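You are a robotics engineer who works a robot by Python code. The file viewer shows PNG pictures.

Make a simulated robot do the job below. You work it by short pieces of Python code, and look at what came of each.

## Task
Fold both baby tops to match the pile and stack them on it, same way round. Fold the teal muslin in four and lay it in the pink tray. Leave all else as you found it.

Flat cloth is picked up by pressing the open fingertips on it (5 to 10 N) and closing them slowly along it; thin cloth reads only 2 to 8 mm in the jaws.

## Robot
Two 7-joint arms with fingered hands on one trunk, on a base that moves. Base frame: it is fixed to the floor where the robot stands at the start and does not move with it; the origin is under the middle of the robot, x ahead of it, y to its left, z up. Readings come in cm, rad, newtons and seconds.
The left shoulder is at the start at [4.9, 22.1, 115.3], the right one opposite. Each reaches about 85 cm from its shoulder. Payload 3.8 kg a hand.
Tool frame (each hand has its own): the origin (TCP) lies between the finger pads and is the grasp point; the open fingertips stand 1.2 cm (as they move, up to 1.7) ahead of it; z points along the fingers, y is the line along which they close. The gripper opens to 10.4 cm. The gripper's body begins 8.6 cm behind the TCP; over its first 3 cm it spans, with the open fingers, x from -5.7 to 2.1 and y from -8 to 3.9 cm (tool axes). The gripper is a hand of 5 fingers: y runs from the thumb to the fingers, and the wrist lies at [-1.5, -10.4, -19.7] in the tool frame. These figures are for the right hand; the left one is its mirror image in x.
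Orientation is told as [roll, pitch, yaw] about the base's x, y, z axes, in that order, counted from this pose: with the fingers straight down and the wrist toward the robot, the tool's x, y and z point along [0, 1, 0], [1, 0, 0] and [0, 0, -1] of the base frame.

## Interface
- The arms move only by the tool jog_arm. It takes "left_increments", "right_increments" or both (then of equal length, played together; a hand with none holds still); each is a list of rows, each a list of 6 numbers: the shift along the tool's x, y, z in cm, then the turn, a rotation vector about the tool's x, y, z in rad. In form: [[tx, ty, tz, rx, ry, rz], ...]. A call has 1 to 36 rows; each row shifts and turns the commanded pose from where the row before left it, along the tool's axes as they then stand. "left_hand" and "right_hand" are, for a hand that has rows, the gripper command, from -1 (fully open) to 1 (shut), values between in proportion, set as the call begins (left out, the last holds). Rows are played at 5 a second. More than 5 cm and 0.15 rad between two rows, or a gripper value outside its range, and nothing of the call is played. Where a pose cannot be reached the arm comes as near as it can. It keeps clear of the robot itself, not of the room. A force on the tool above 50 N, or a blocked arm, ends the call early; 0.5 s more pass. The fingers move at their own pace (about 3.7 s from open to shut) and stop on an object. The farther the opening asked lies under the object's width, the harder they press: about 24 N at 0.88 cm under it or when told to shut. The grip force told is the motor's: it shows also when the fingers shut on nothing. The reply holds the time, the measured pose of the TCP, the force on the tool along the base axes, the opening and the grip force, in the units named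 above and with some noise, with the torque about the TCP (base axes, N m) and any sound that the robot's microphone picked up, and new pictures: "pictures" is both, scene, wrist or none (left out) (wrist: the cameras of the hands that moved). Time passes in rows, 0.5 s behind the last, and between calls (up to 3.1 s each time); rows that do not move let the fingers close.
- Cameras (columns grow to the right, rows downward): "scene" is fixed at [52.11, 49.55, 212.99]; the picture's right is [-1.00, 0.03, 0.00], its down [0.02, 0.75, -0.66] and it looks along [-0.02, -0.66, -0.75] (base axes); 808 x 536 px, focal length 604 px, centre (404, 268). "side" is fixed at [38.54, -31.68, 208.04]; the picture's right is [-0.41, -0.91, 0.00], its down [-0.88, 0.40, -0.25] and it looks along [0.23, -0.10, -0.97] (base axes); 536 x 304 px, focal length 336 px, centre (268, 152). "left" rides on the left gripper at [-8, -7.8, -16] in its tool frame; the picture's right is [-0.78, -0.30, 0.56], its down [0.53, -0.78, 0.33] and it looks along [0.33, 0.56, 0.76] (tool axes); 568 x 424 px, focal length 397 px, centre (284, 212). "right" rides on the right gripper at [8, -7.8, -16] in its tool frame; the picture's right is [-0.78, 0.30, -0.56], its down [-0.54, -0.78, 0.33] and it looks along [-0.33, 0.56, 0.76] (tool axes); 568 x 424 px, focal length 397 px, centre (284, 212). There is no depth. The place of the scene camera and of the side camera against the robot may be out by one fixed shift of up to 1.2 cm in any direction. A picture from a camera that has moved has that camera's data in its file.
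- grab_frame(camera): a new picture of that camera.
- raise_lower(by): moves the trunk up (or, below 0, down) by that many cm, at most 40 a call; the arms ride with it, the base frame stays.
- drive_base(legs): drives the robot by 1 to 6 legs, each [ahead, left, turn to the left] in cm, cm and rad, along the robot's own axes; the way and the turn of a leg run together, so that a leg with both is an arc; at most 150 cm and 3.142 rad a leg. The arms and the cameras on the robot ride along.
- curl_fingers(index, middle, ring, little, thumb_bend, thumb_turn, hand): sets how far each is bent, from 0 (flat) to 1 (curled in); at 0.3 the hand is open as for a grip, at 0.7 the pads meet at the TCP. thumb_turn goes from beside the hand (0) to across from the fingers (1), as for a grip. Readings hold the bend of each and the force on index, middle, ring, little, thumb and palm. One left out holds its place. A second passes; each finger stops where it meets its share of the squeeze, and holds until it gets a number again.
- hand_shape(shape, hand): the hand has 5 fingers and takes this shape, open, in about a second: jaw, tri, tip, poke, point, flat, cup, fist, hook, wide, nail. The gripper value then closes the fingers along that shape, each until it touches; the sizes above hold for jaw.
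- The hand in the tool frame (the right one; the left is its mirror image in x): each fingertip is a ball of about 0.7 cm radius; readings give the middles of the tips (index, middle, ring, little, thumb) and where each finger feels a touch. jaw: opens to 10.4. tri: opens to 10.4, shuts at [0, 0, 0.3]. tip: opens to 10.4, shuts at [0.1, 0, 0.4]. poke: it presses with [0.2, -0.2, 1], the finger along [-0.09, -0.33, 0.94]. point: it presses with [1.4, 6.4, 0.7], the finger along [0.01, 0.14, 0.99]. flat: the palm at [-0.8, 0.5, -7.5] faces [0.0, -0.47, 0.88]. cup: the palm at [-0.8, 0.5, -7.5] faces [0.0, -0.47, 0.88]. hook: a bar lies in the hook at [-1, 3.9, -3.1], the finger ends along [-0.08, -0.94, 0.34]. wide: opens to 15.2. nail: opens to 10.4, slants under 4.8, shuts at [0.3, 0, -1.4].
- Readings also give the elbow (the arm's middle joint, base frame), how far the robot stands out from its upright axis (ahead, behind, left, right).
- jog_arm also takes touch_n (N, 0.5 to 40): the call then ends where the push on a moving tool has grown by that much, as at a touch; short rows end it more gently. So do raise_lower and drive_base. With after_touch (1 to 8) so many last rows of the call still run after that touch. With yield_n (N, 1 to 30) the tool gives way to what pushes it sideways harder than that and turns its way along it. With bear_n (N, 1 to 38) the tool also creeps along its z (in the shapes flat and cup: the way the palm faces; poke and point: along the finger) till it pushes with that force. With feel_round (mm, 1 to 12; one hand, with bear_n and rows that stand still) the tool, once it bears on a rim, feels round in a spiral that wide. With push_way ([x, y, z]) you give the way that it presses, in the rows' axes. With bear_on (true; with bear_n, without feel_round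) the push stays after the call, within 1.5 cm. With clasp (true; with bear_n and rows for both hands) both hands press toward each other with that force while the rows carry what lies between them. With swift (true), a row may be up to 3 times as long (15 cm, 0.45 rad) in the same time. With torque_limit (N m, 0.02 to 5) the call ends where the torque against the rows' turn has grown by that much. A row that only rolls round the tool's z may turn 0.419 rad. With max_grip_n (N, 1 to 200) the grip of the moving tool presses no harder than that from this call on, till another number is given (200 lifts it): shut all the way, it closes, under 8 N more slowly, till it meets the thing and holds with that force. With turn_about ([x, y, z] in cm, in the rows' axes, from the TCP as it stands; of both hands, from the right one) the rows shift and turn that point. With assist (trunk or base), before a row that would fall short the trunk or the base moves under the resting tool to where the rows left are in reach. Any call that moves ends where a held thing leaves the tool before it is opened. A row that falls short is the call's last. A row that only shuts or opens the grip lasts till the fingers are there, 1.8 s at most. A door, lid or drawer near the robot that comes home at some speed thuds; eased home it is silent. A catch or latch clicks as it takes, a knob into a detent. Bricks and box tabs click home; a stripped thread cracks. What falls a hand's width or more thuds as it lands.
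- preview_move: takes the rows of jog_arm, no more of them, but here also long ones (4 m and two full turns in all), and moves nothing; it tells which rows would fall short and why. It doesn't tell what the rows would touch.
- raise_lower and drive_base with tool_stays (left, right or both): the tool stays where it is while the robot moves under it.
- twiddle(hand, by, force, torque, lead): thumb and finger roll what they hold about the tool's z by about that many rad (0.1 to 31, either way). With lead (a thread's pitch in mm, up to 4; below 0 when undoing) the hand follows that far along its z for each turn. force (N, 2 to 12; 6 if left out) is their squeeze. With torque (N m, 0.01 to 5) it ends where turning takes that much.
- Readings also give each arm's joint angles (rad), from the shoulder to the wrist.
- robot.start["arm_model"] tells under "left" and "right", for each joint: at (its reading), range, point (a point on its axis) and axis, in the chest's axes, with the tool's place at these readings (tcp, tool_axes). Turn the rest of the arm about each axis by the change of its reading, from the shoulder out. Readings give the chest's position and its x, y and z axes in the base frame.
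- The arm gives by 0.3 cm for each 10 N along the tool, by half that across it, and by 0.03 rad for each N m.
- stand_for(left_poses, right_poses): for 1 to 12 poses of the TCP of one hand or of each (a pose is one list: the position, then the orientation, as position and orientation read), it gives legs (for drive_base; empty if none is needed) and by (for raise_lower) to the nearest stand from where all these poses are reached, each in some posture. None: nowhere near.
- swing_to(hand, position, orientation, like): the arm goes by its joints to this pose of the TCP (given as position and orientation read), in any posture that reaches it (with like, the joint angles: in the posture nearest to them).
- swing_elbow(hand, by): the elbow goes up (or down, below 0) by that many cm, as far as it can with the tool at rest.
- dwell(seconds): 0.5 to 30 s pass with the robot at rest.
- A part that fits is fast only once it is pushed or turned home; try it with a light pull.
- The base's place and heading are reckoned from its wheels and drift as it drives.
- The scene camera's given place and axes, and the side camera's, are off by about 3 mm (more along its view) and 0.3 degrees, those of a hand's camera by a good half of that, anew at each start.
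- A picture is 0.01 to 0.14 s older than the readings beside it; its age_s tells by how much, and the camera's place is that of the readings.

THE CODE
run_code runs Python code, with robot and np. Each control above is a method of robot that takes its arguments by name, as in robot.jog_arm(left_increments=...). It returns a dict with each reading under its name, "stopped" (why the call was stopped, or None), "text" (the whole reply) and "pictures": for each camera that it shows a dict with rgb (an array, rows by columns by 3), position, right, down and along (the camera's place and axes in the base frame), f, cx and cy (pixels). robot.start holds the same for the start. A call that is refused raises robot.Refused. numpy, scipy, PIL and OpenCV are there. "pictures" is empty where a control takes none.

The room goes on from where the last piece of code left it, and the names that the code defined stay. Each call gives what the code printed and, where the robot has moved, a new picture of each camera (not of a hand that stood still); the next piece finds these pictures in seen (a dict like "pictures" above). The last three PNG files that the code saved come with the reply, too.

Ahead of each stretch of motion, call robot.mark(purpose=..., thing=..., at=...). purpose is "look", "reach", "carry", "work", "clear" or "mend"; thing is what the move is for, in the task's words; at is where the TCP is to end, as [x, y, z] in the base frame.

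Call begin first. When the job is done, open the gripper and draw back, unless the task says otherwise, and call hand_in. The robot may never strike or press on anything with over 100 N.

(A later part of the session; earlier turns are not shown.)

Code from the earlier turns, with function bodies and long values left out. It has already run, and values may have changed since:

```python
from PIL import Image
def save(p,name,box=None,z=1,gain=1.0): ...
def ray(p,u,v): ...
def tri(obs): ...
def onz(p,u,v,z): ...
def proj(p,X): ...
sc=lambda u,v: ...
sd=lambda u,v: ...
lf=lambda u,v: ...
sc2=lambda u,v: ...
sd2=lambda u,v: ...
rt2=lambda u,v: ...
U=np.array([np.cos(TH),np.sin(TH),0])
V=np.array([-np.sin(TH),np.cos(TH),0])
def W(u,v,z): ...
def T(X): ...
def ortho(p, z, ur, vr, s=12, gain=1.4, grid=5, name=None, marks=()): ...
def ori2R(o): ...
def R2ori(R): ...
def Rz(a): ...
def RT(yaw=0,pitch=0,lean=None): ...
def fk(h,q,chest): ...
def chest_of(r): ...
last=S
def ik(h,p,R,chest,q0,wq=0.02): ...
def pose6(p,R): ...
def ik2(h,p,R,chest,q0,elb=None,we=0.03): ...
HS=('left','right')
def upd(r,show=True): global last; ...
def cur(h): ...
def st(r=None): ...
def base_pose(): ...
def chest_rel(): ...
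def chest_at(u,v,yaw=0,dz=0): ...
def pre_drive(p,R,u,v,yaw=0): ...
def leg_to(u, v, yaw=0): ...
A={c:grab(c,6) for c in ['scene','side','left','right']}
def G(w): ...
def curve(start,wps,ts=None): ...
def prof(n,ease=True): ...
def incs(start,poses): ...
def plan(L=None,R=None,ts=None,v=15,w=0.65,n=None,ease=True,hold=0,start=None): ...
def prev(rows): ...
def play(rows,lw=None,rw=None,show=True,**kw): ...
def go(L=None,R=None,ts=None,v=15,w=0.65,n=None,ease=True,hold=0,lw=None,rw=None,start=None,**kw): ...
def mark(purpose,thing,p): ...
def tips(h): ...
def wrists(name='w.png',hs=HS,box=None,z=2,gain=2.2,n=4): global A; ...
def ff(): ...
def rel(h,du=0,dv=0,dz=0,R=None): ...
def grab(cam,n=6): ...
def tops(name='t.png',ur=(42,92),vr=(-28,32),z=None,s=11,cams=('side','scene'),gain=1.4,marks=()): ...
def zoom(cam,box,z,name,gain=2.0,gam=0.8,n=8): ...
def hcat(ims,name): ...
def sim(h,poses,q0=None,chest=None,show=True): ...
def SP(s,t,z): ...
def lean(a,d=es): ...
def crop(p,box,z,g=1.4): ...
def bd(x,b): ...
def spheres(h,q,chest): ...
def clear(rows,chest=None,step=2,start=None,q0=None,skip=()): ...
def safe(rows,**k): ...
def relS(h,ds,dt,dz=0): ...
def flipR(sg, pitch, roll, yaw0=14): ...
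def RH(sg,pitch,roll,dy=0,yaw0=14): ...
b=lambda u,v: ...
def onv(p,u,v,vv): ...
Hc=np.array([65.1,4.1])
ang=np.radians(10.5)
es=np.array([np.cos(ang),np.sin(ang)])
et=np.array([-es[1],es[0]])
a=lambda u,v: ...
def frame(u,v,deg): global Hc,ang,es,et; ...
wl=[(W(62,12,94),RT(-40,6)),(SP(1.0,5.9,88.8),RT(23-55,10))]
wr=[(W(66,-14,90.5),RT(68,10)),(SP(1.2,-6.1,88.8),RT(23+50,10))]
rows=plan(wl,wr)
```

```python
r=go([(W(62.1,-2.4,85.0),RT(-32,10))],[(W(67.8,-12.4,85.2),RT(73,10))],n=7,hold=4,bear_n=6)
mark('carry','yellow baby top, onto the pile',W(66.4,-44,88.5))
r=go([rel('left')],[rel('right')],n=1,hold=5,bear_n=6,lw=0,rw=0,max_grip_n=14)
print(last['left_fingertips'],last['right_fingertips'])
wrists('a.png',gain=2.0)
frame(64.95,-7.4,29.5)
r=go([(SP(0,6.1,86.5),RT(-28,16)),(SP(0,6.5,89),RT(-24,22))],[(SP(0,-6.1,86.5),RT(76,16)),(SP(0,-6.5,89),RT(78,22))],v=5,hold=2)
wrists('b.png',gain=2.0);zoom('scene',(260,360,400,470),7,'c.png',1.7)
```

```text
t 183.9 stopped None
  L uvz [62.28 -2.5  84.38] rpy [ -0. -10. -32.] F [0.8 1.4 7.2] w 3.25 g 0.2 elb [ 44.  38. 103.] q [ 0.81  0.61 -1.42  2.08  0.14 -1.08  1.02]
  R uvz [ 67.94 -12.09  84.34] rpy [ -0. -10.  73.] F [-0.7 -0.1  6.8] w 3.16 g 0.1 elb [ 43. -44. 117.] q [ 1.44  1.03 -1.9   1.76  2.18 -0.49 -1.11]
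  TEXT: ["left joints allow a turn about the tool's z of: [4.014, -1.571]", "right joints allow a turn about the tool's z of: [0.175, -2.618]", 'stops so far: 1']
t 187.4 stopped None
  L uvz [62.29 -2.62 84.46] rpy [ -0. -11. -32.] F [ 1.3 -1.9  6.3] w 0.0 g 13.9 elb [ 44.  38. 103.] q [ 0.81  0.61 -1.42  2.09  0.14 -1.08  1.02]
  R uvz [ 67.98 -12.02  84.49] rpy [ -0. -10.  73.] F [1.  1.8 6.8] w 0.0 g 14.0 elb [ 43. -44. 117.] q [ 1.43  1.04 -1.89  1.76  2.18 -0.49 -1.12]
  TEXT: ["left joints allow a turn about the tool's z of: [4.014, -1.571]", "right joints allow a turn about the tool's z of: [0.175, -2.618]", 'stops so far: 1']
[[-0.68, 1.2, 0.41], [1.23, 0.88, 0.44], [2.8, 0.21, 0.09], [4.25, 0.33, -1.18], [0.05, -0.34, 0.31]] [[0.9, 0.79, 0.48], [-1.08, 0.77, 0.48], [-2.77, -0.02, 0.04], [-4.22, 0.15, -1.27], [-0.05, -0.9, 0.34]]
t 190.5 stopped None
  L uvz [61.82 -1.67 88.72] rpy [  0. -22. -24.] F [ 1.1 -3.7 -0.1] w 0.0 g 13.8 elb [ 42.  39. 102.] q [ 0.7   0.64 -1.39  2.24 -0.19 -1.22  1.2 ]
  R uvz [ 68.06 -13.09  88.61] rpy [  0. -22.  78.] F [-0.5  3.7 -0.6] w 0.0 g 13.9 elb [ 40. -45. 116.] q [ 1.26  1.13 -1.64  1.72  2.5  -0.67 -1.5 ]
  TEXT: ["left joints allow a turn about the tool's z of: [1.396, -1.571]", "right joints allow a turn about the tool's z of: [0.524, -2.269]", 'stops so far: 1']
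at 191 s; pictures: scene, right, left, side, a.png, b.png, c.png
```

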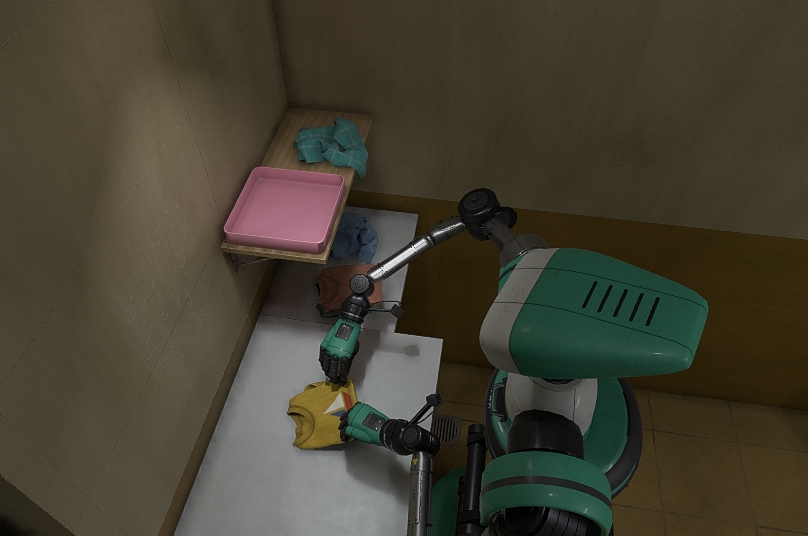

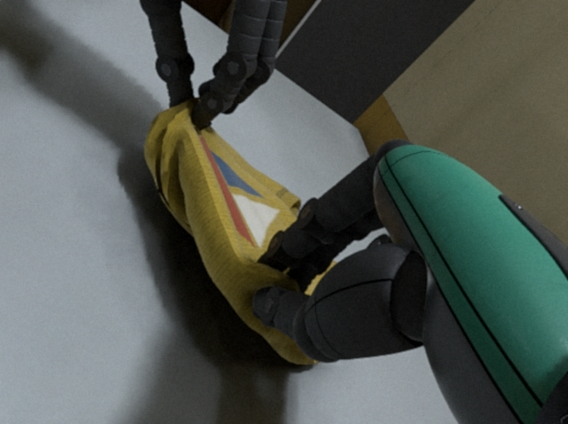

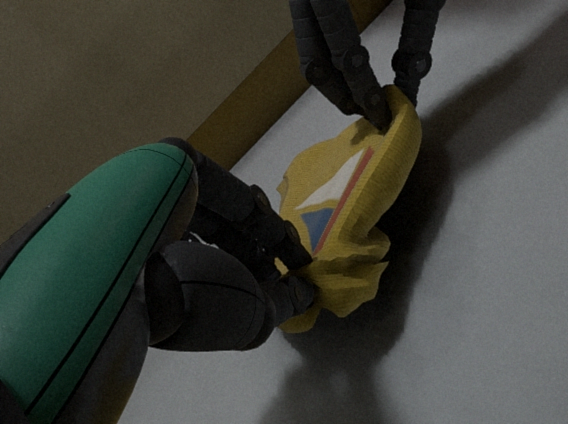

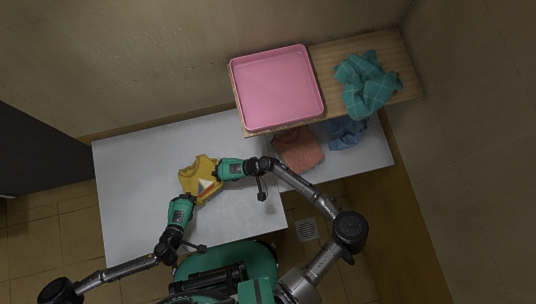

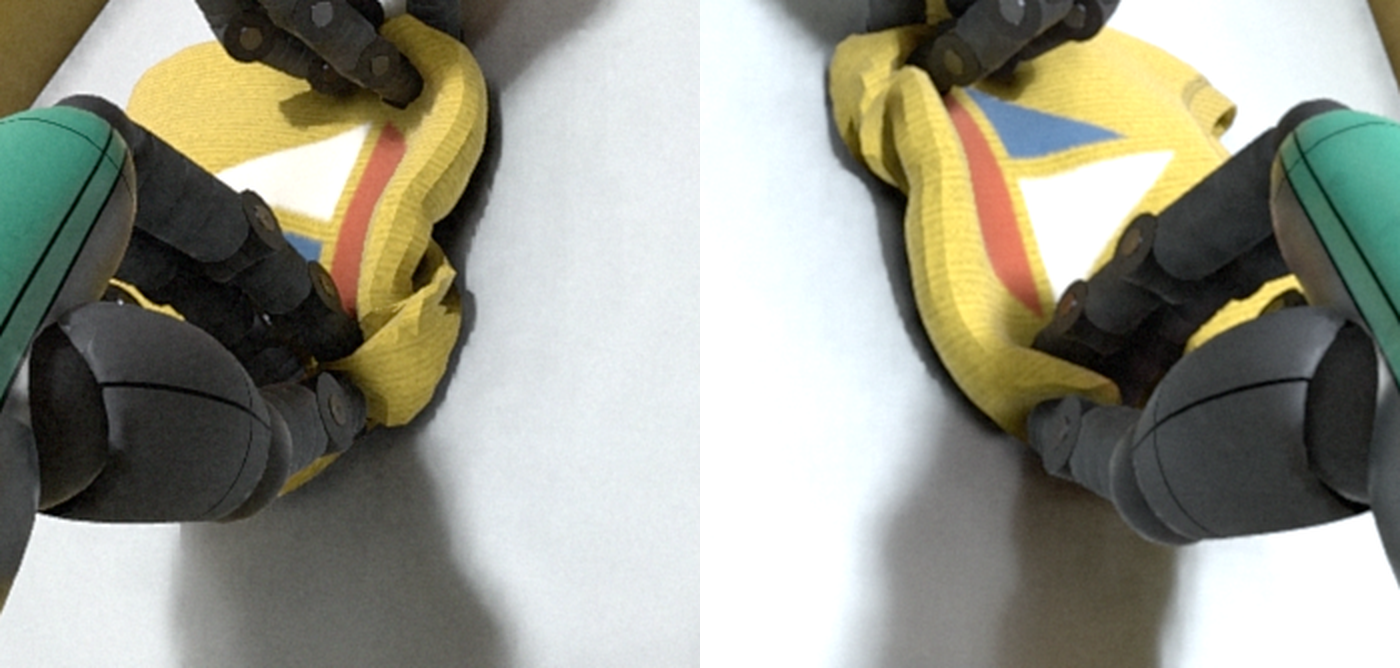

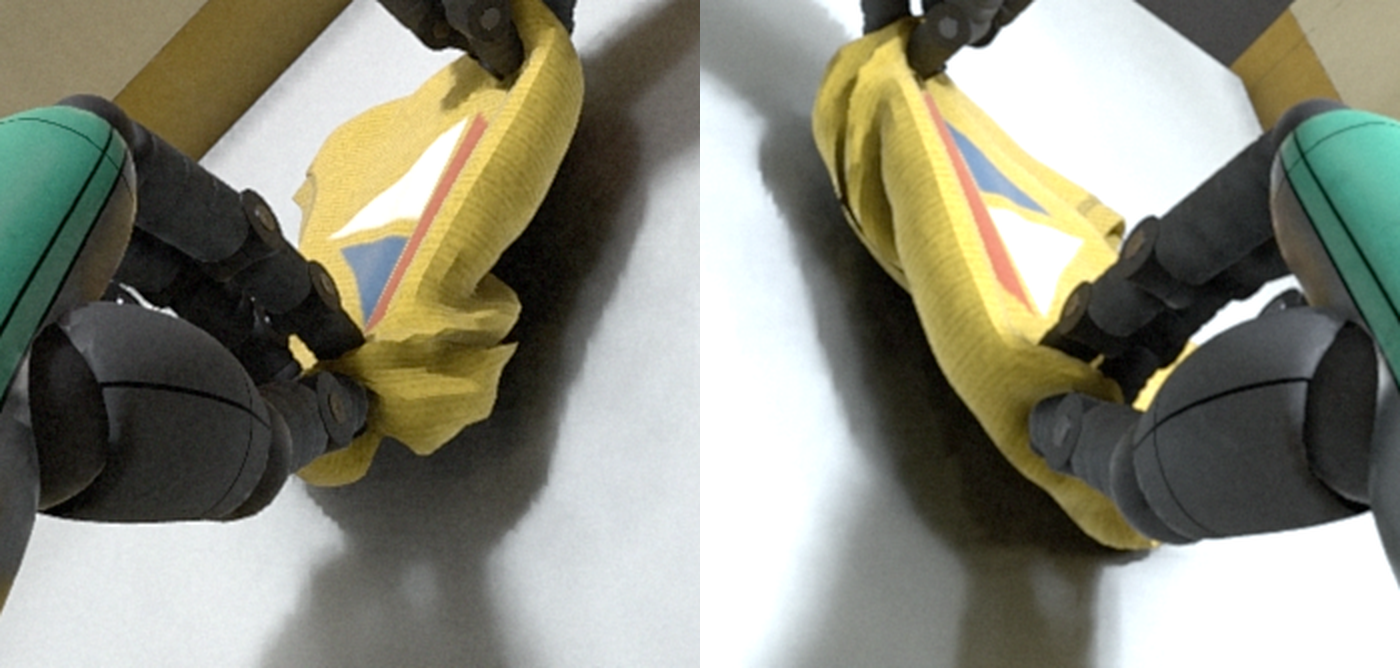

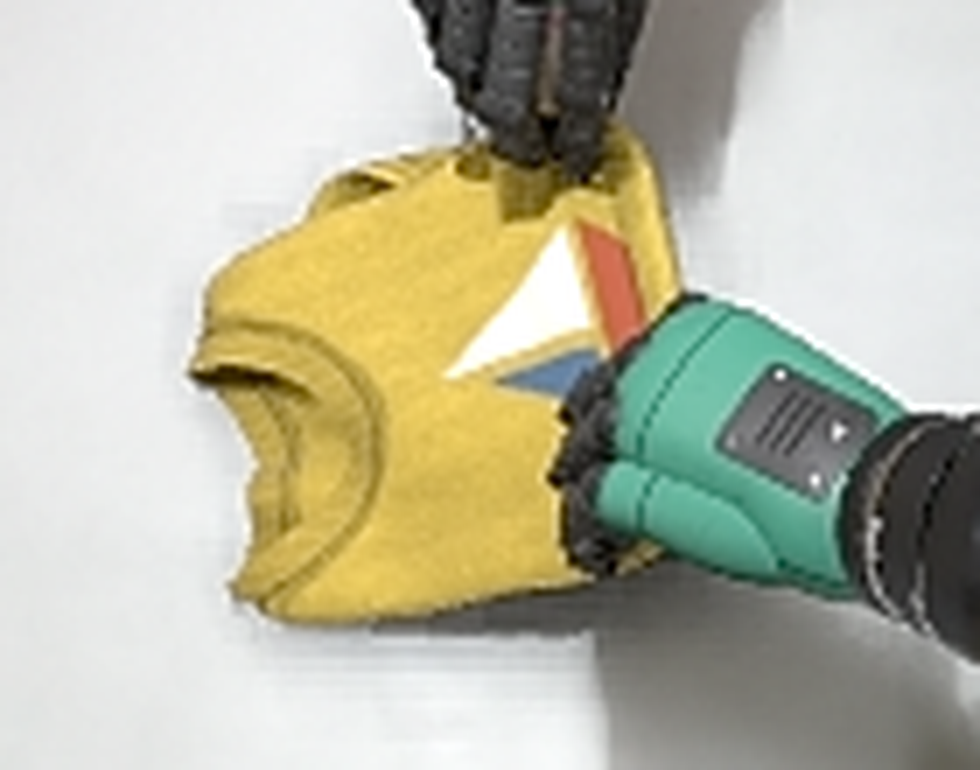

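```python
def both(u,v,z,deg,half,pitch,dy=52,roll=0):
    a=np.radians(deg);t=-np.sin(a)*U+np.cos(a)*V;c=W(u,v,z)
    return (c+half*t,RH(-1,pitch,roll,90-dy,deg)),(c-half*t,RH(1,pitch,roll,90-dy,deg))
def two(K,**k):
    P=[both(*x) for x in K];return plan([a for a,b in P],[b for a,b in P],**k)
rows=two([(65.5,-7,96,25,6.3,26,52),(64,-7,104.5,18,6.3,30,52)],v=8,hold=2)
if safe(rows):
    r=play(rows)
    wrists('b.png',gain=2.2,box=(100,0,480,424),z=1.8)
    A['scene']=grab('scene',10);A['side']=grab('side',10)
    c=proj(A['scene'],W(64,-7,97)).astype(int);d=proj(A['side'],W(64,-7,97)).astype(int)
    hcat([crop(A['scene'],(c[0]-55,c[1]-55,c[0]+55,c[1]+55),7,2.0),crop(A['side'],(d[0]-40,d[1]-40,d[0]+40,d[1]+40),9,1.8)],'c.png')
```

```text
clearance left {} ikerr 0.24
 clearance right {'shelf': (np.float64(2.3), 'wrist', 8)} ikerr 0.0
preview 17 rows: every row is in reach
left fingertips at the last pose, as now bent (base frame): [[61.3, -13.5, 104.6], [62.3, -12.0, 104.4], [62.9, -10.3, 104.5], [63.6, -8.9, 105.7], [60.7, -12.1, 104.1]]
right fingertips at the last pose, as now bent (base frame): [[62.5, -23.5, 104.5], [63.9, -24.5, 104.5], [64.9, -26.2, 104.5], [65.9, -27.2, 105.7], [62.2, -25.2, 103.9]]
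t 194.2 stopped None
  L uvz [ 62.07  -1.07 104.41] rpy [ -0. -30. -34.] F [ 0.3 -2.  -0.1] w 0.0 g 13.6 elb [ 45.  43. 108.] q [ 0.94  0.79 -1.18  2.51  0.2  -1.18  1.03]
  R uvz [ 65.97 -13.02 104.48] rpy [  0. -30.  70.] F [ 0.2  0.9 -0.7] w 0.0 g 14.5 elb [ 33. -49. 120.] q [ 1.46  1.41 -1.53  2.07  2.49 -0.63 -1.17]
  TEXT: ["left joints allow a turn about the tool's z of: [4.363, -1.396]", "right joints allow a turn about the tool's z of: [0.349, -2.793]", 'stops so far: 1']
at 195 s; pictures: scene, right, left, side, b.png, c.png
```

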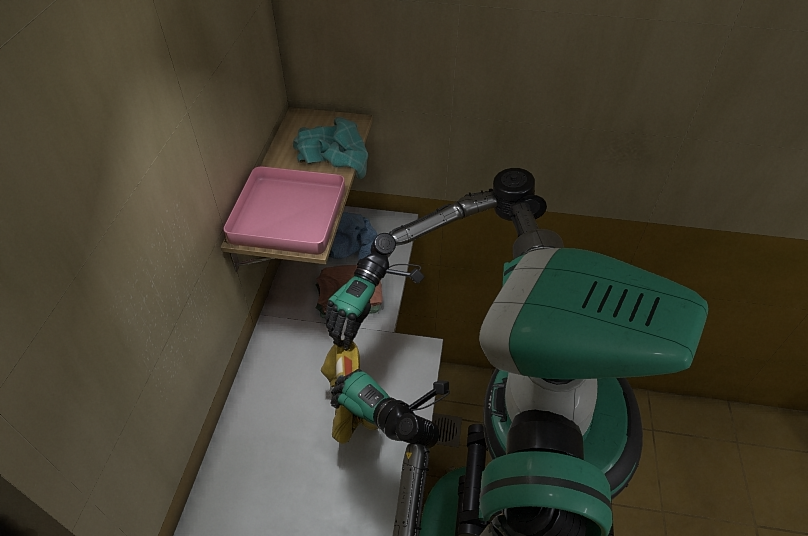

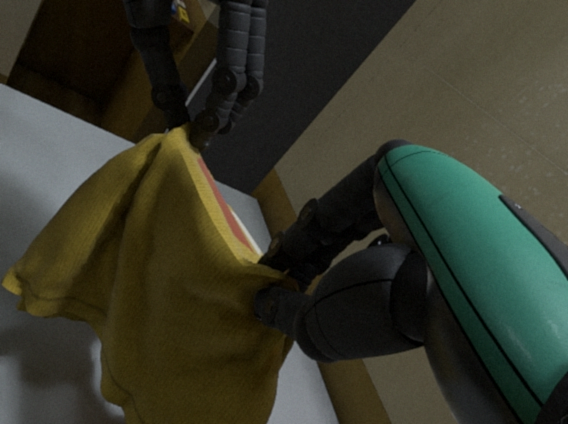

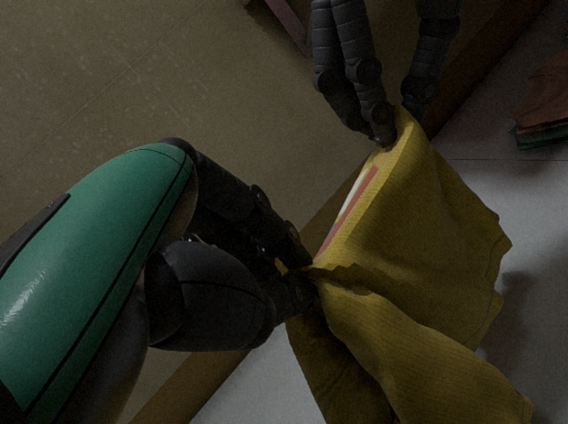

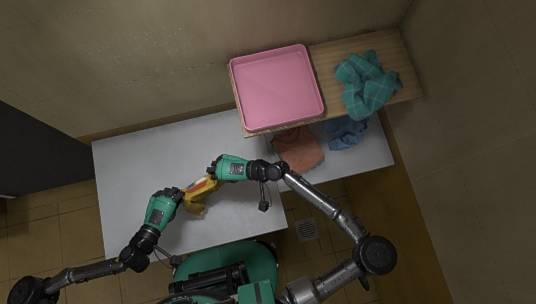

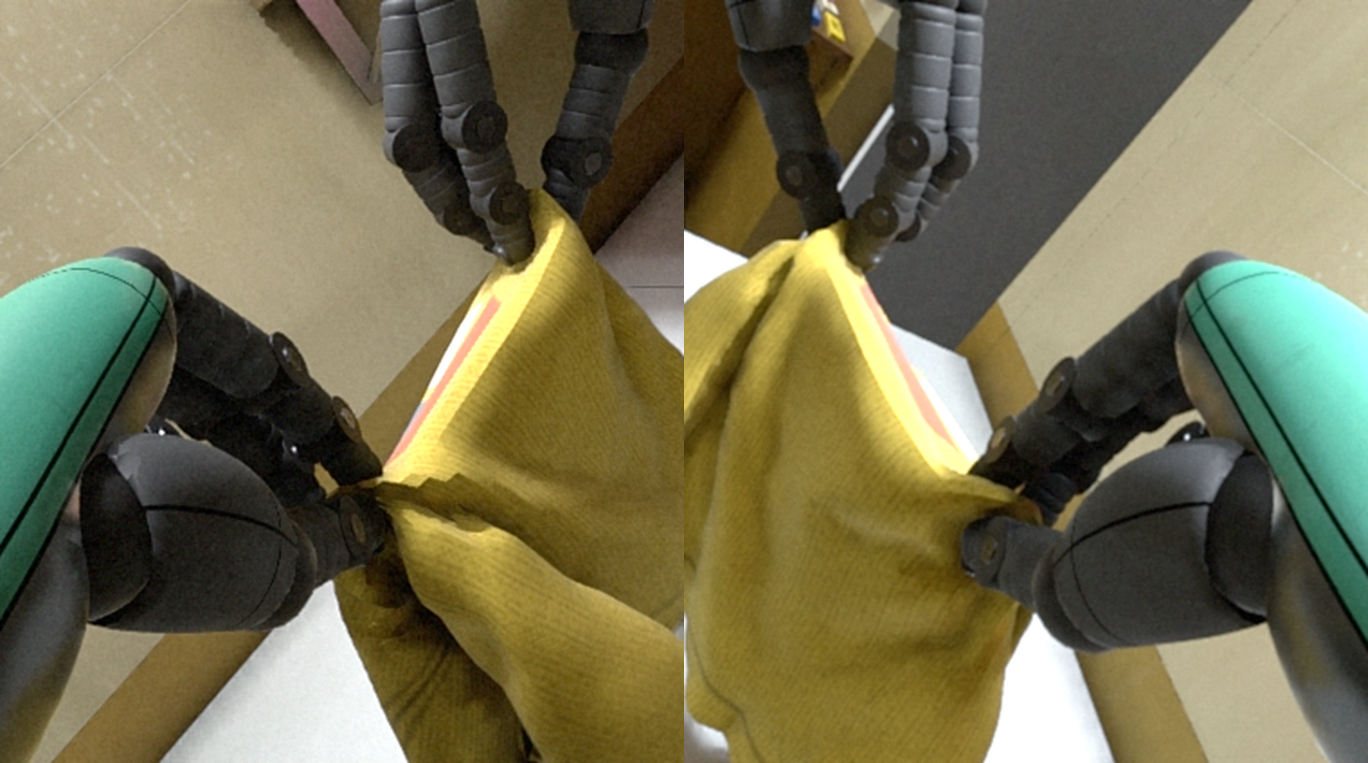

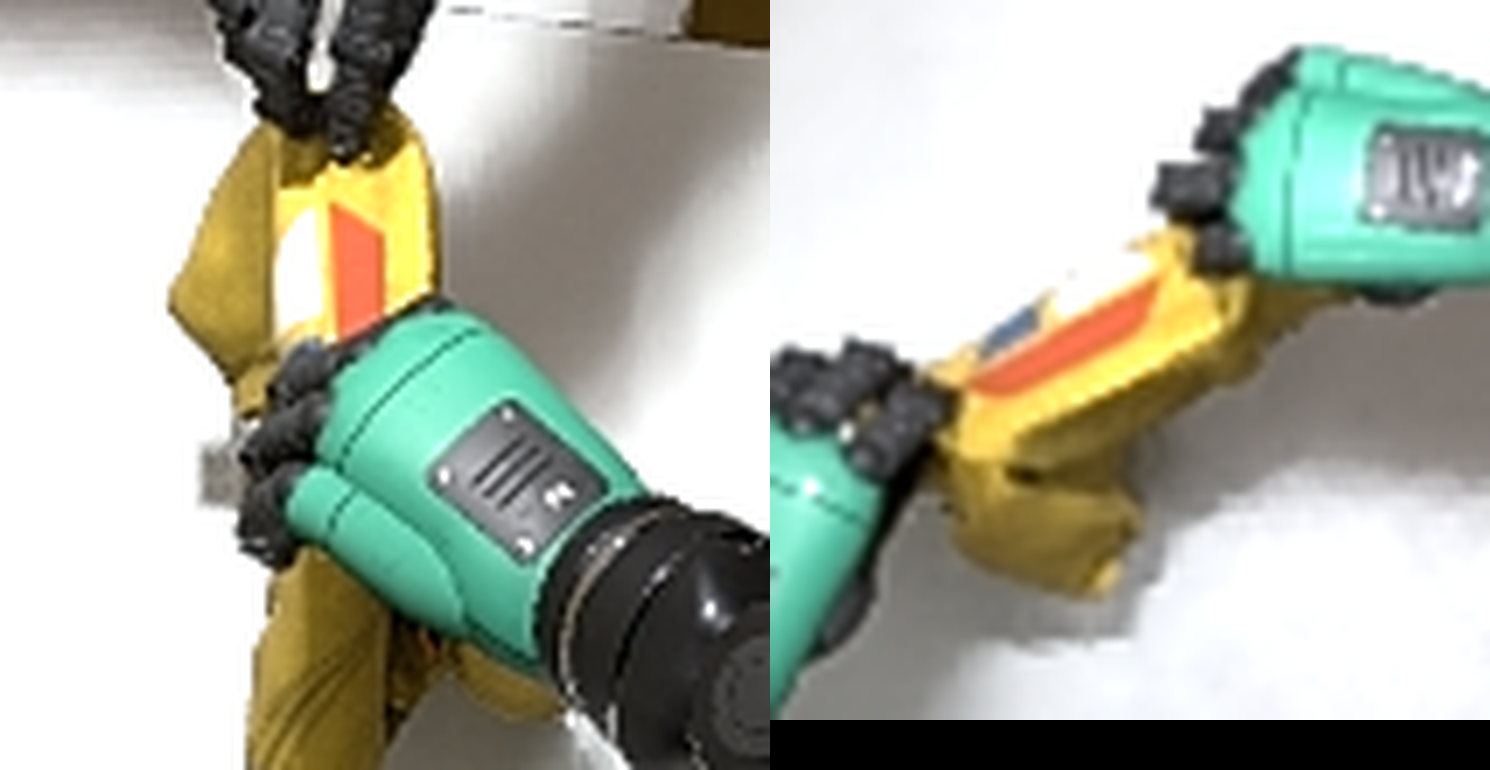

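```python
mark('mend','yellow baby top, smooth the pleat out on the table',W(61,3,85.5))
rows=two([(72,-1,104.5,10,6.3,36,52),(81,4,102,4,6.3,42,52)],v=12)
if safe(rows):
    r=play(rows)
    rows=two([(77.5,3.8,98,4,6.3,40,52),(72,3.5,92.5,4,6.3,35,52),(66,3.1,88,4,6.3,28,52),(61,2.8,85.7,4,6.3,22,52)],v=8)
    if safe(rows):
        r=play(rows)
        wrists('b.png',gain=2.2,box=(100,0,480,424),z=1.8);tops('c.png',ur=(54,86),vr=(-14,18),s=20,z=84.5)
```

```text
clearance left {} ikerr 0.02
 clearance right {'shelf': (np.float64(-1.1), 'wrist', 8), 'tray': (np.float64(1.0), 'wrist', 8), 'strutL3': (np.float64(3.1), 'wrist', 10)} ikerr 0.0
preview 13 rows: every row is in reach
left fingertips at the last pose, as now bent (base frame): [[81.1, -5.6, 102.6], [82.5, -4.4, 102.2], [83.5, -3.0, 102.2], [84.4, -1.6, 103.3], [81.0, -4.3, 101.7]]
right fingertips at the last pose, as now bent (base frame): [[80.0, -15.9, 102.3], [81.1, -17.2, 102.3], [81.7, -19.0, 102.2], [82.2, -20.5, 103.2], [79.4, -17.3, 101.4]]
at 195 s; pictures: scene, side
```

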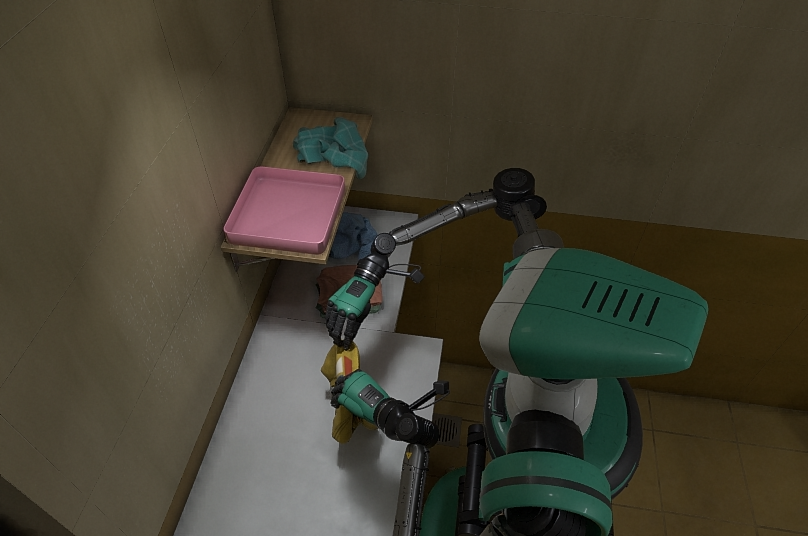

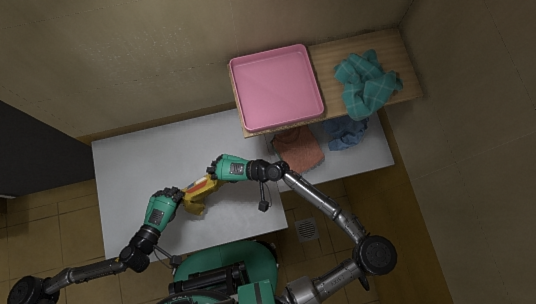

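```python
rows=two([(70,2,104.5,7,6.3,36,52),(80,7,102,0,6.3,42,52)],v=12)
if safe(rows):
    r=play(rows)
    rows=two([(76.5,7,98,0,6.3,40,52),(71,7,92.5,0,6.3,35,52),(65.5,7,88,0,6.3,28,52),(60.5,7,85.7,0,6.3,22,52)],v=8)
    if safe(rows):
        r=play(rows)
        wrists('b.png',gain=2.2,box=(100,0,480,424),z=1.8);tops('c.png',ur=(54,86),vr=(-10,22),s=20,z=84.5)
```

```text
clearance left {} ikerr 0.23
 clearance right {'shelf': (np.float64(3.1), 'wrist', 10)} ikerr 0.0
preview 14 rows: every row is in reach
left fingertips at the last pose, as now bent (base frame): [[81.0, -2.6, 102.6], [82.5, -1.4, 102.2], [83.6, -0.1, 102.2], [84.6, 1.2, 103.3], [81.0, -1.2, 101.7]]
right fingertips at the last pose, as now bent (base frame): [[79.2, -12.7, 102.3], [80.3, -14.1, 102.4], [80.7, -15.9, 102.2], [81.1, -17.4, 103.2], [78.6, -14.1, 101.4]]
t 198.0 stopped None
  L uvz [ 79.88  13.4  101.94] rpy [  0. -42. -52.] F [-0.6 -1.5 -0.4] w 0.0 g 14.3 elb [ 44.  48. 124.] q [ 1.9   1.03 -2.23  1.78  0.96  0.31  0.58]
  R uvz [ 80.05   0.7  102.01] rpy [  0. -42.  52.] F [ 0.1  1.3 -1.2] w 0.0 g 14.0 elb [ 47. -41. 117.] q [ 1.44  0.86 -1.67  1.77  2.12  0.03 -0.73]
  TEXT: ["left joints allow a turn about the tool's z of: [4.887, -0.175]", "right joints allow a turn about the tool's z of: [0.524, 0.0]", 'stops so far: 1']
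 clearance left {} ikerr 0.0
 clearance right {'shelf': (np.float64(3.8), 'wrist', 0)} ikerr 0.0
preview 24 rows: every row is in reach
left fingertips at the last pose, as now bent (base frame): [[62.0, 0.7, 86.0], [63.4, 1.9, 85.7], [64.5, 3.2, 85.9], [65.7, 4.1, 87.1], [61.9, 2.2, 85.5]]
right fingertips at the last pose, as now bent (base frame): [[60.0, -9.1, 85.7], [61.2, -10.3, 85.7], [61.6, -12.3, 85.8], [62.3, -13.5, 87.0], [59.3, -10.7, 85.2]]
t 204.5 stopped None
  L uvz [60.63 13.19 85.91] rpy [  0. -22. -52.] F [-0.3 -1.9  0.5] w 0.0 g 14.7 elb [ 38.  51. 120.] q [ 1.66  1.24 -2.36  2.22  2.41  0.22 -1.24]
  R uvz [60.59  0.8  85.74] rpy [  0. -23.  52.] F [ 0.7  1.2 -0.2] w 0.0 g 14.0 elb [ 49. -39. 120.] q [ 1.68  0.77 -2.38  2.19  2.66  0.56 -1.22]
  TEXT: ["left joints allow a turn about the tool's z of: [4.363, -0.698]", "right joints allow a turn about the tool's z of: [0.349, -4.887]", 'stops so far: 1']
at 204 s; pictures: scene, right, left, side, b.png, c.png
```

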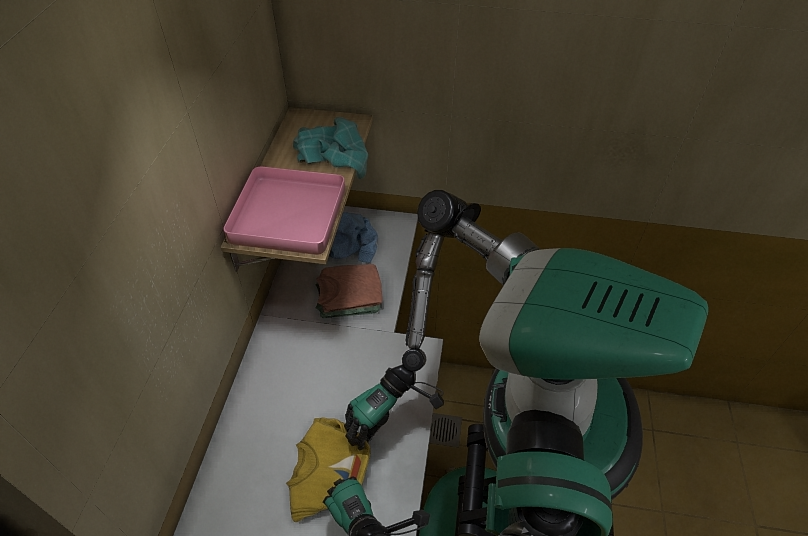

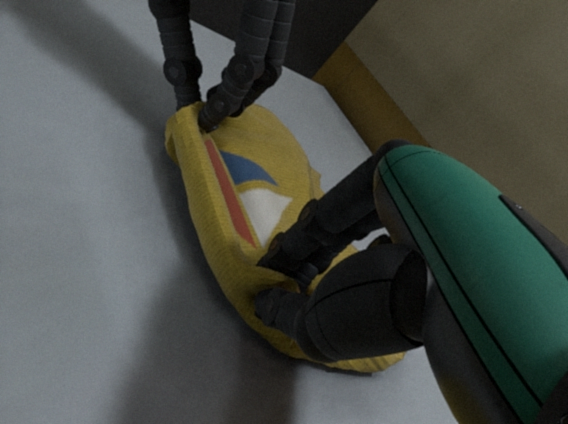

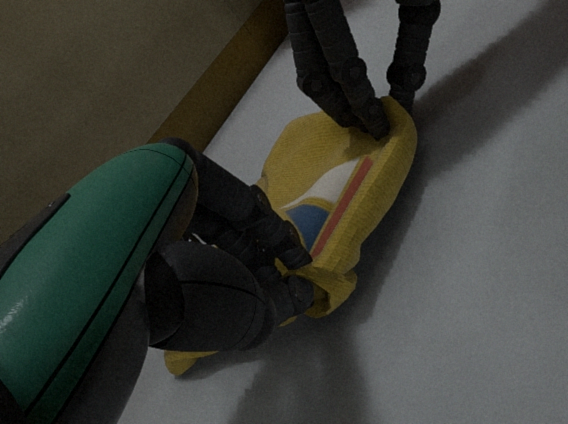

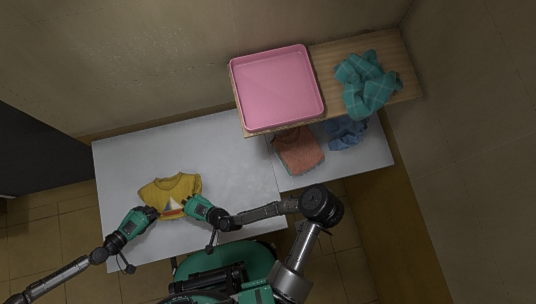

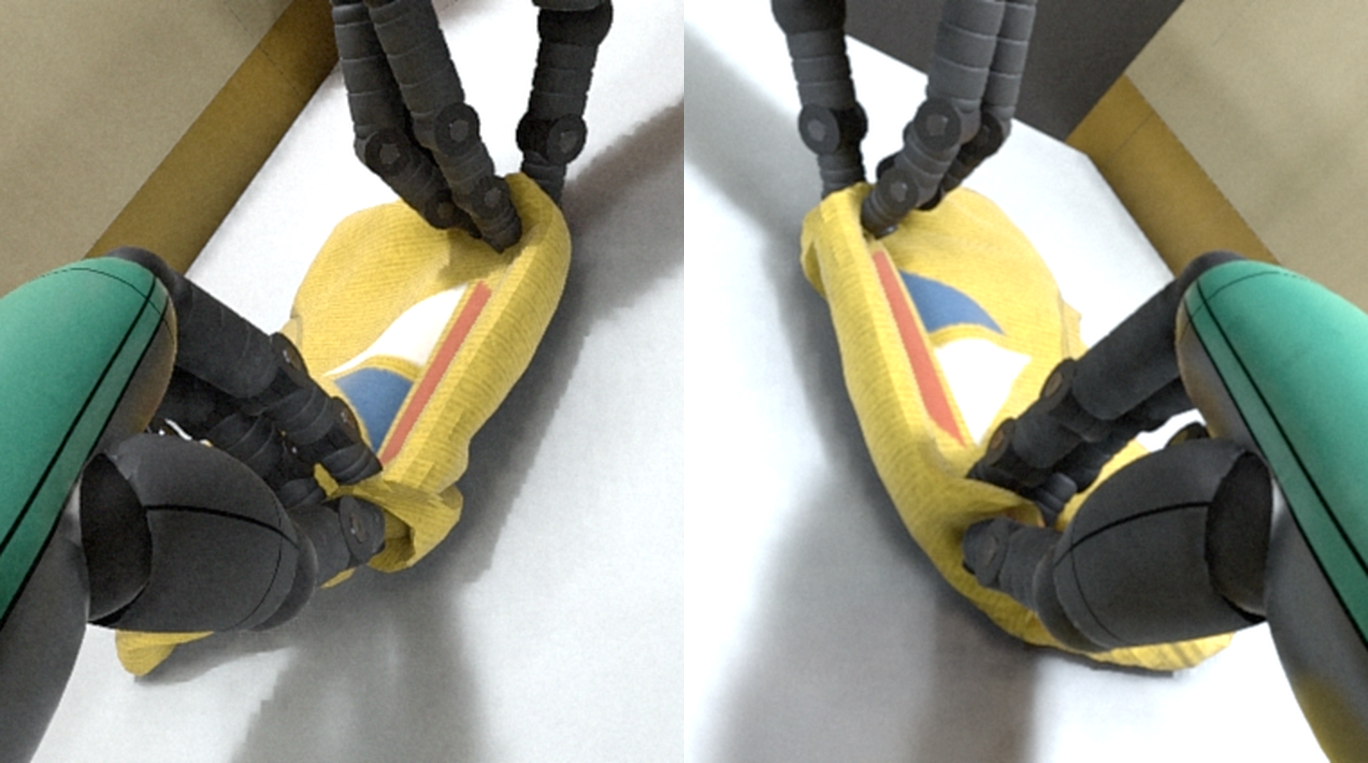

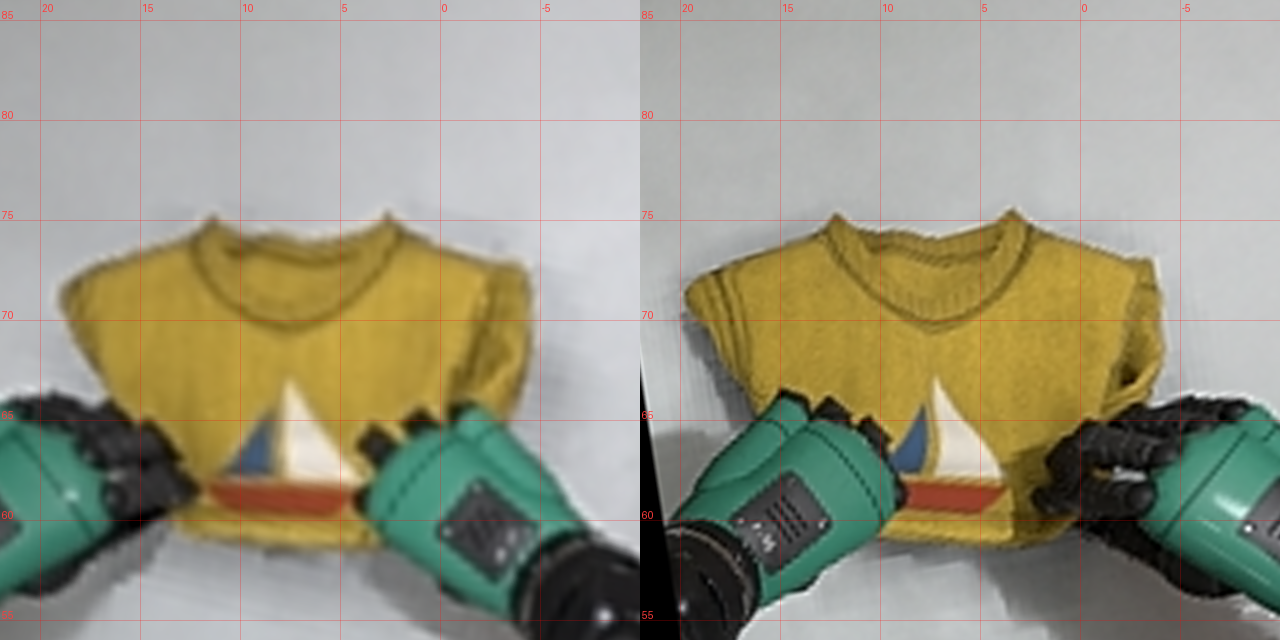

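```python
import inspect
st()
tops('t.png',ur=(45,92),vr=(-20,30),s=13,z=84)
A['scene']=grab('scene',6)
im=Image.fromarray((255*np.clip(A['scene']['rgb']*1.3/255,0,1)**0.9).astype(np.uint8)).resize((1616,1072),Image.LANCZOS);im.save('s.png')
wrists('w.png',box=(0,0,568,424),z=1.5)
```

```text
t 204.5 stopped None
  L uvz [60.63 13.19 85.91] rpy [  0. -22. -52.] F [-0.3 -1.9  0.5] w 0.0 g 14.7 elb [ 38.  51. 120.] q [ 1.66  1.24 -2.36  2.22  2.41  0.22 -1.24]
  R uvz [60.59  0.8  85.74] rpy [  0. -23.  52.] F [ 0.7  1.2 -0.2] w 0.0 g 14.0 elb [ 49. -39. 120.] q [ 1.68  0.77 -2.38  2.19  2.66  0.56 -1.22]
  TEXT: ["left joints allow a turn about the tool's z of: [4.363, -0.698]", "right joints allow a turn about the tool's z of: [0.349, -4.887]", 'stops so far: 1']
at 204 s; pictures: t.png, s.png, w.png
```

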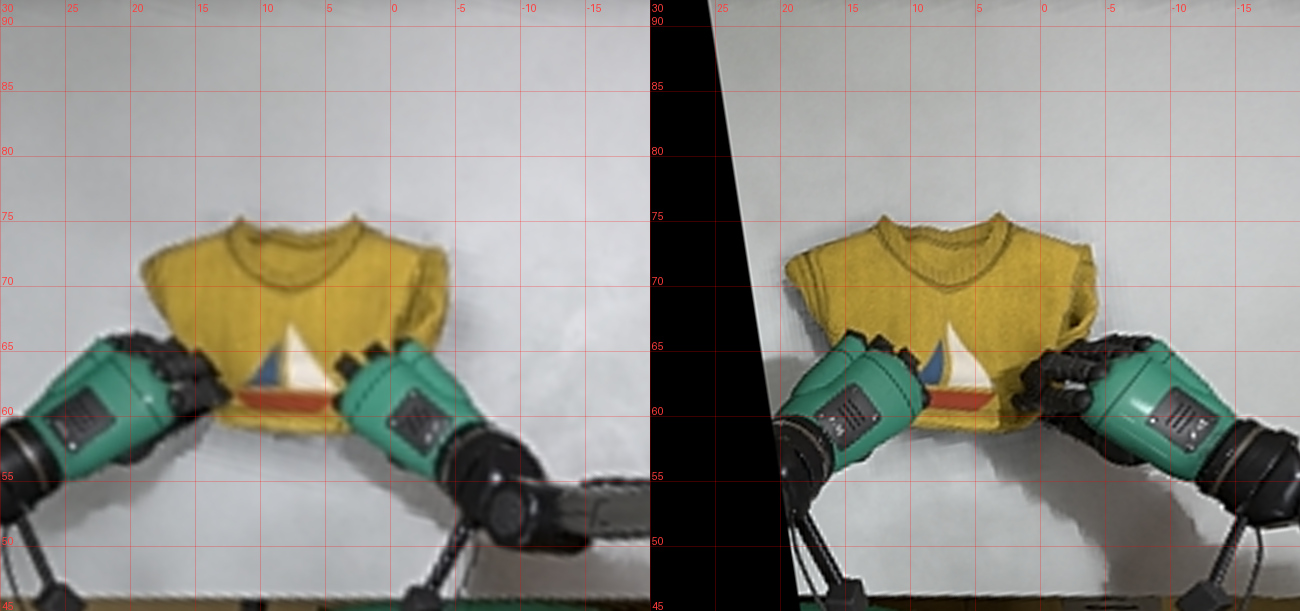

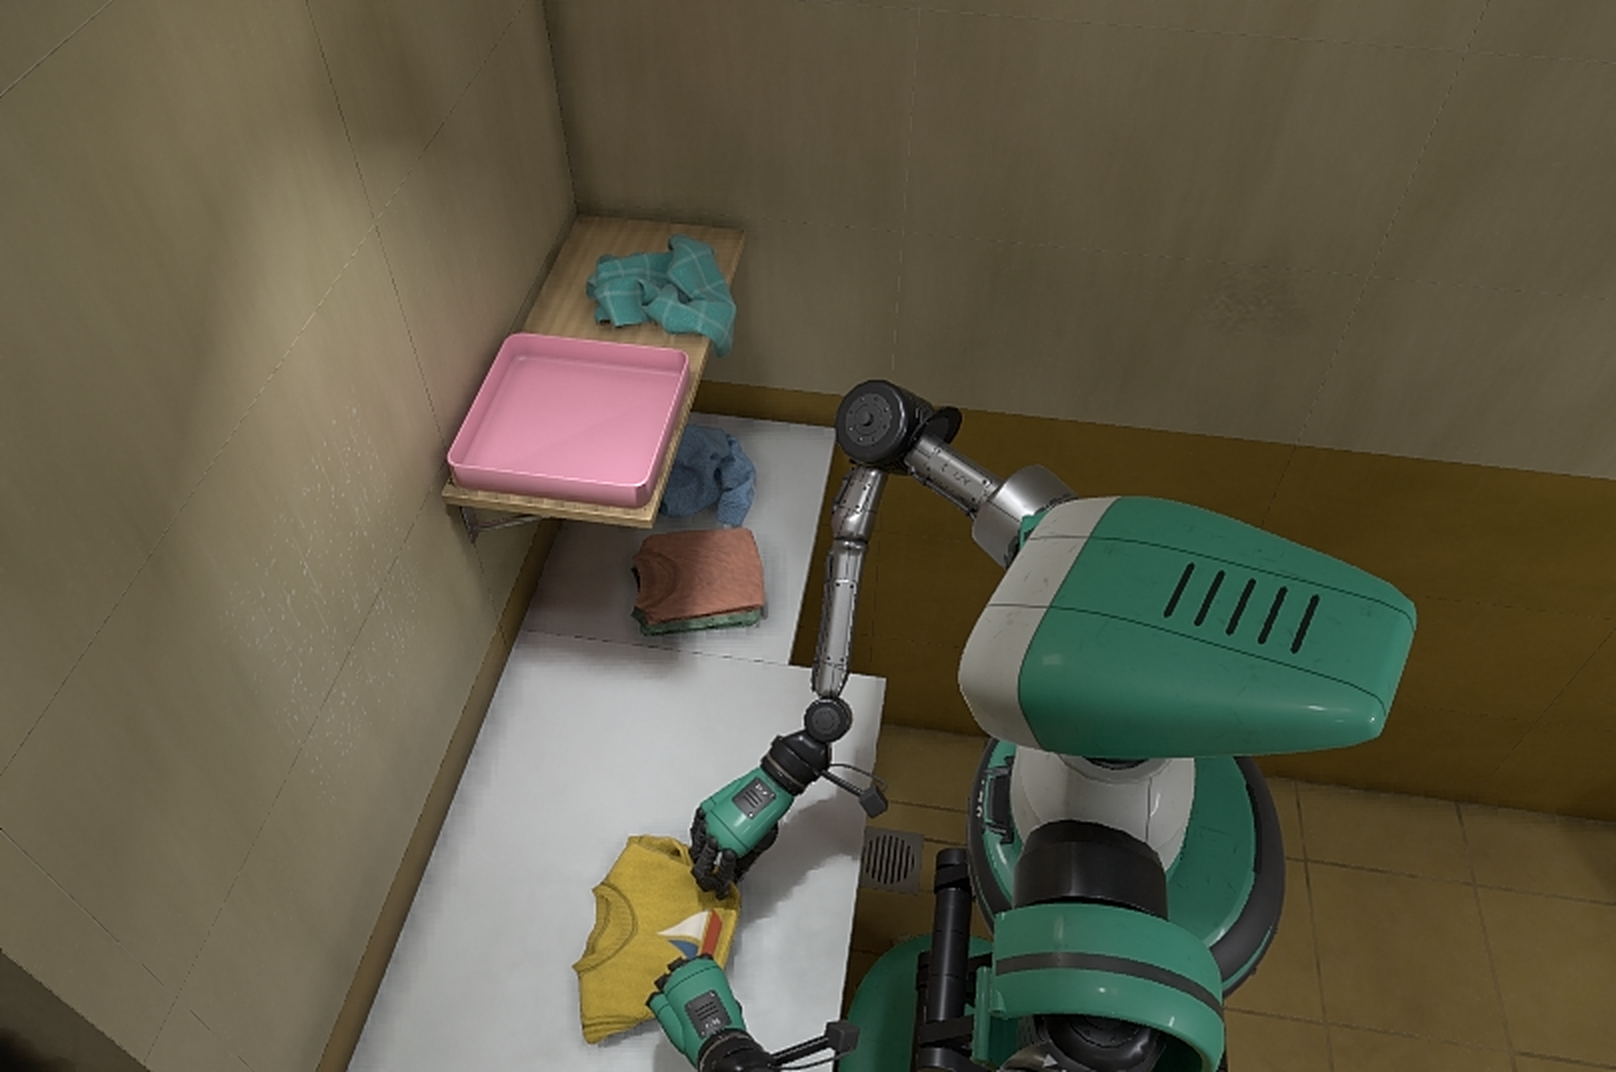

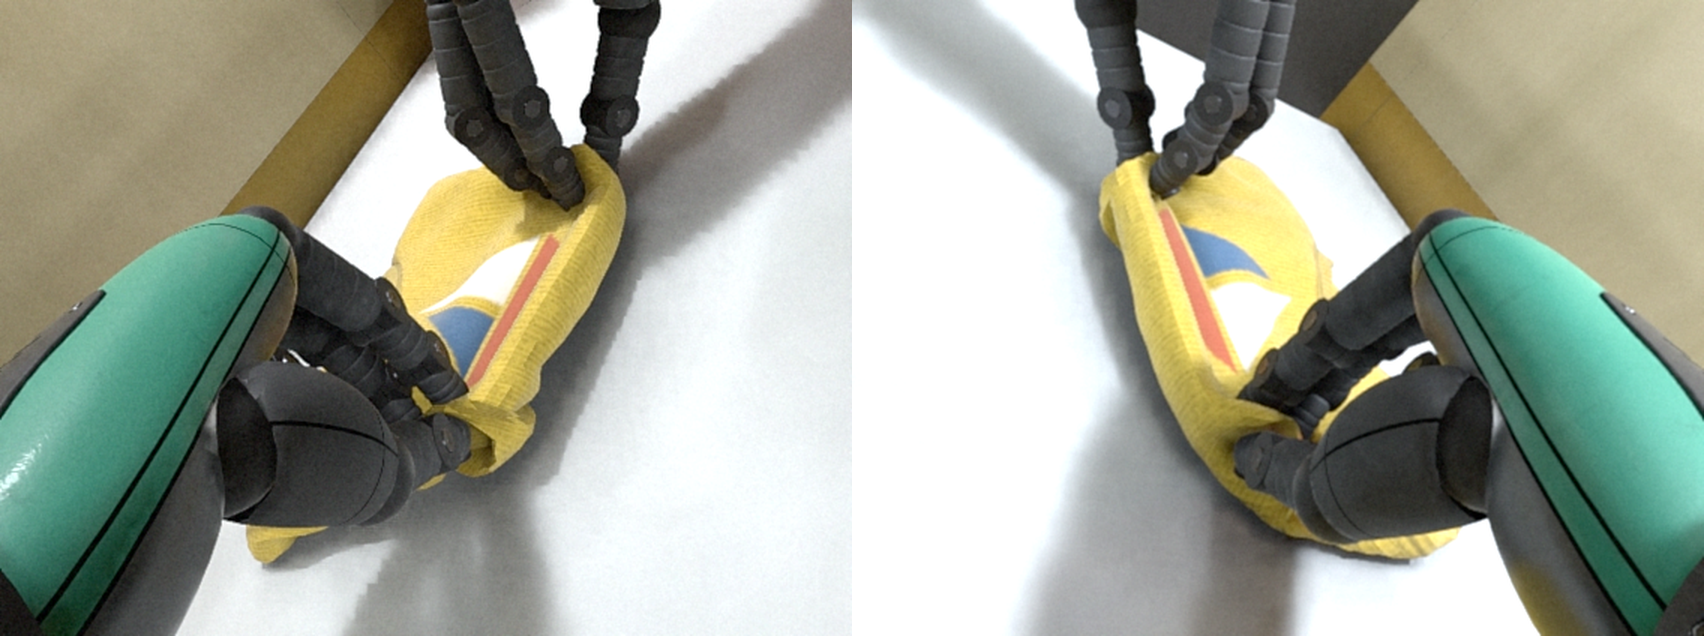

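```python
import os,time,glob
for f in sorted(glob.glob('*.png'),key=os.path.getmtime): print(f,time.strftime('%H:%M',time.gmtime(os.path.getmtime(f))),end=' | ')
print(os.getcwd())
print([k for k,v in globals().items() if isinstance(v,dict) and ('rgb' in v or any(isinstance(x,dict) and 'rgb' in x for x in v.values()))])
zoom('scene',(265,400,395,536),9,'z.png',gain=1.5,n=16)
for h in HS: print(h,[ (j['range']) for j in robot.start['arm_model'][h]['joints']] if 'joints' in robot.start['arm_model'][h] else robot.start['arm_model'][h].keys())
print(last['text'])
```

```text
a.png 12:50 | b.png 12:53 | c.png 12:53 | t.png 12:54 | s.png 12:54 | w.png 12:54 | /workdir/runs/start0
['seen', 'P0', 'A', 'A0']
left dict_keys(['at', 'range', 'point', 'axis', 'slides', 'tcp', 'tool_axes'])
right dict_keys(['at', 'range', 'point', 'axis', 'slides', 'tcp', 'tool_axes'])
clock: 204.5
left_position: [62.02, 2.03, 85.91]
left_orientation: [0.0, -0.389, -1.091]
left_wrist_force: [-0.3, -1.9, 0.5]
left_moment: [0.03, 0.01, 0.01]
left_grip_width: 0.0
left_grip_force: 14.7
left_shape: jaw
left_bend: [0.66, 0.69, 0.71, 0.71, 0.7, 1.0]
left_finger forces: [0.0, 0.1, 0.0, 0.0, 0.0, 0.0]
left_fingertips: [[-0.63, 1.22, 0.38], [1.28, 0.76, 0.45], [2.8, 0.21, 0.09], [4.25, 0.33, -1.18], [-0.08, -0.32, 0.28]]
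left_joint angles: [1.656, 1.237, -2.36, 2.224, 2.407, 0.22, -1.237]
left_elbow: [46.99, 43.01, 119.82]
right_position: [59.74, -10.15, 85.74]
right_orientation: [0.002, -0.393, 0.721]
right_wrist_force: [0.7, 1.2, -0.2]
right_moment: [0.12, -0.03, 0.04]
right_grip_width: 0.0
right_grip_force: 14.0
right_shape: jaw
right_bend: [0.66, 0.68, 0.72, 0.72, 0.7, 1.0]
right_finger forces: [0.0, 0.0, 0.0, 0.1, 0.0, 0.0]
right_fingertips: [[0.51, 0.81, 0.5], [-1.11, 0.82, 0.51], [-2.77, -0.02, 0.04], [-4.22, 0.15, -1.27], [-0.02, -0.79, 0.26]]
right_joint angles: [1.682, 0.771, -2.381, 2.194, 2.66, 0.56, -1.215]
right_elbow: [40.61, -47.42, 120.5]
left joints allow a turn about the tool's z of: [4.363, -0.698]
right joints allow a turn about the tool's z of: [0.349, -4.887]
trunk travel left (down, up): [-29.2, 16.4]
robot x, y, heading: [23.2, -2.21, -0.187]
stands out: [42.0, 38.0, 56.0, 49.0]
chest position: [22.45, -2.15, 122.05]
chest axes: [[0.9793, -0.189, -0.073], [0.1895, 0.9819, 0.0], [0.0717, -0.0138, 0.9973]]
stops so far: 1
at 204 s; pictures: z.png
```

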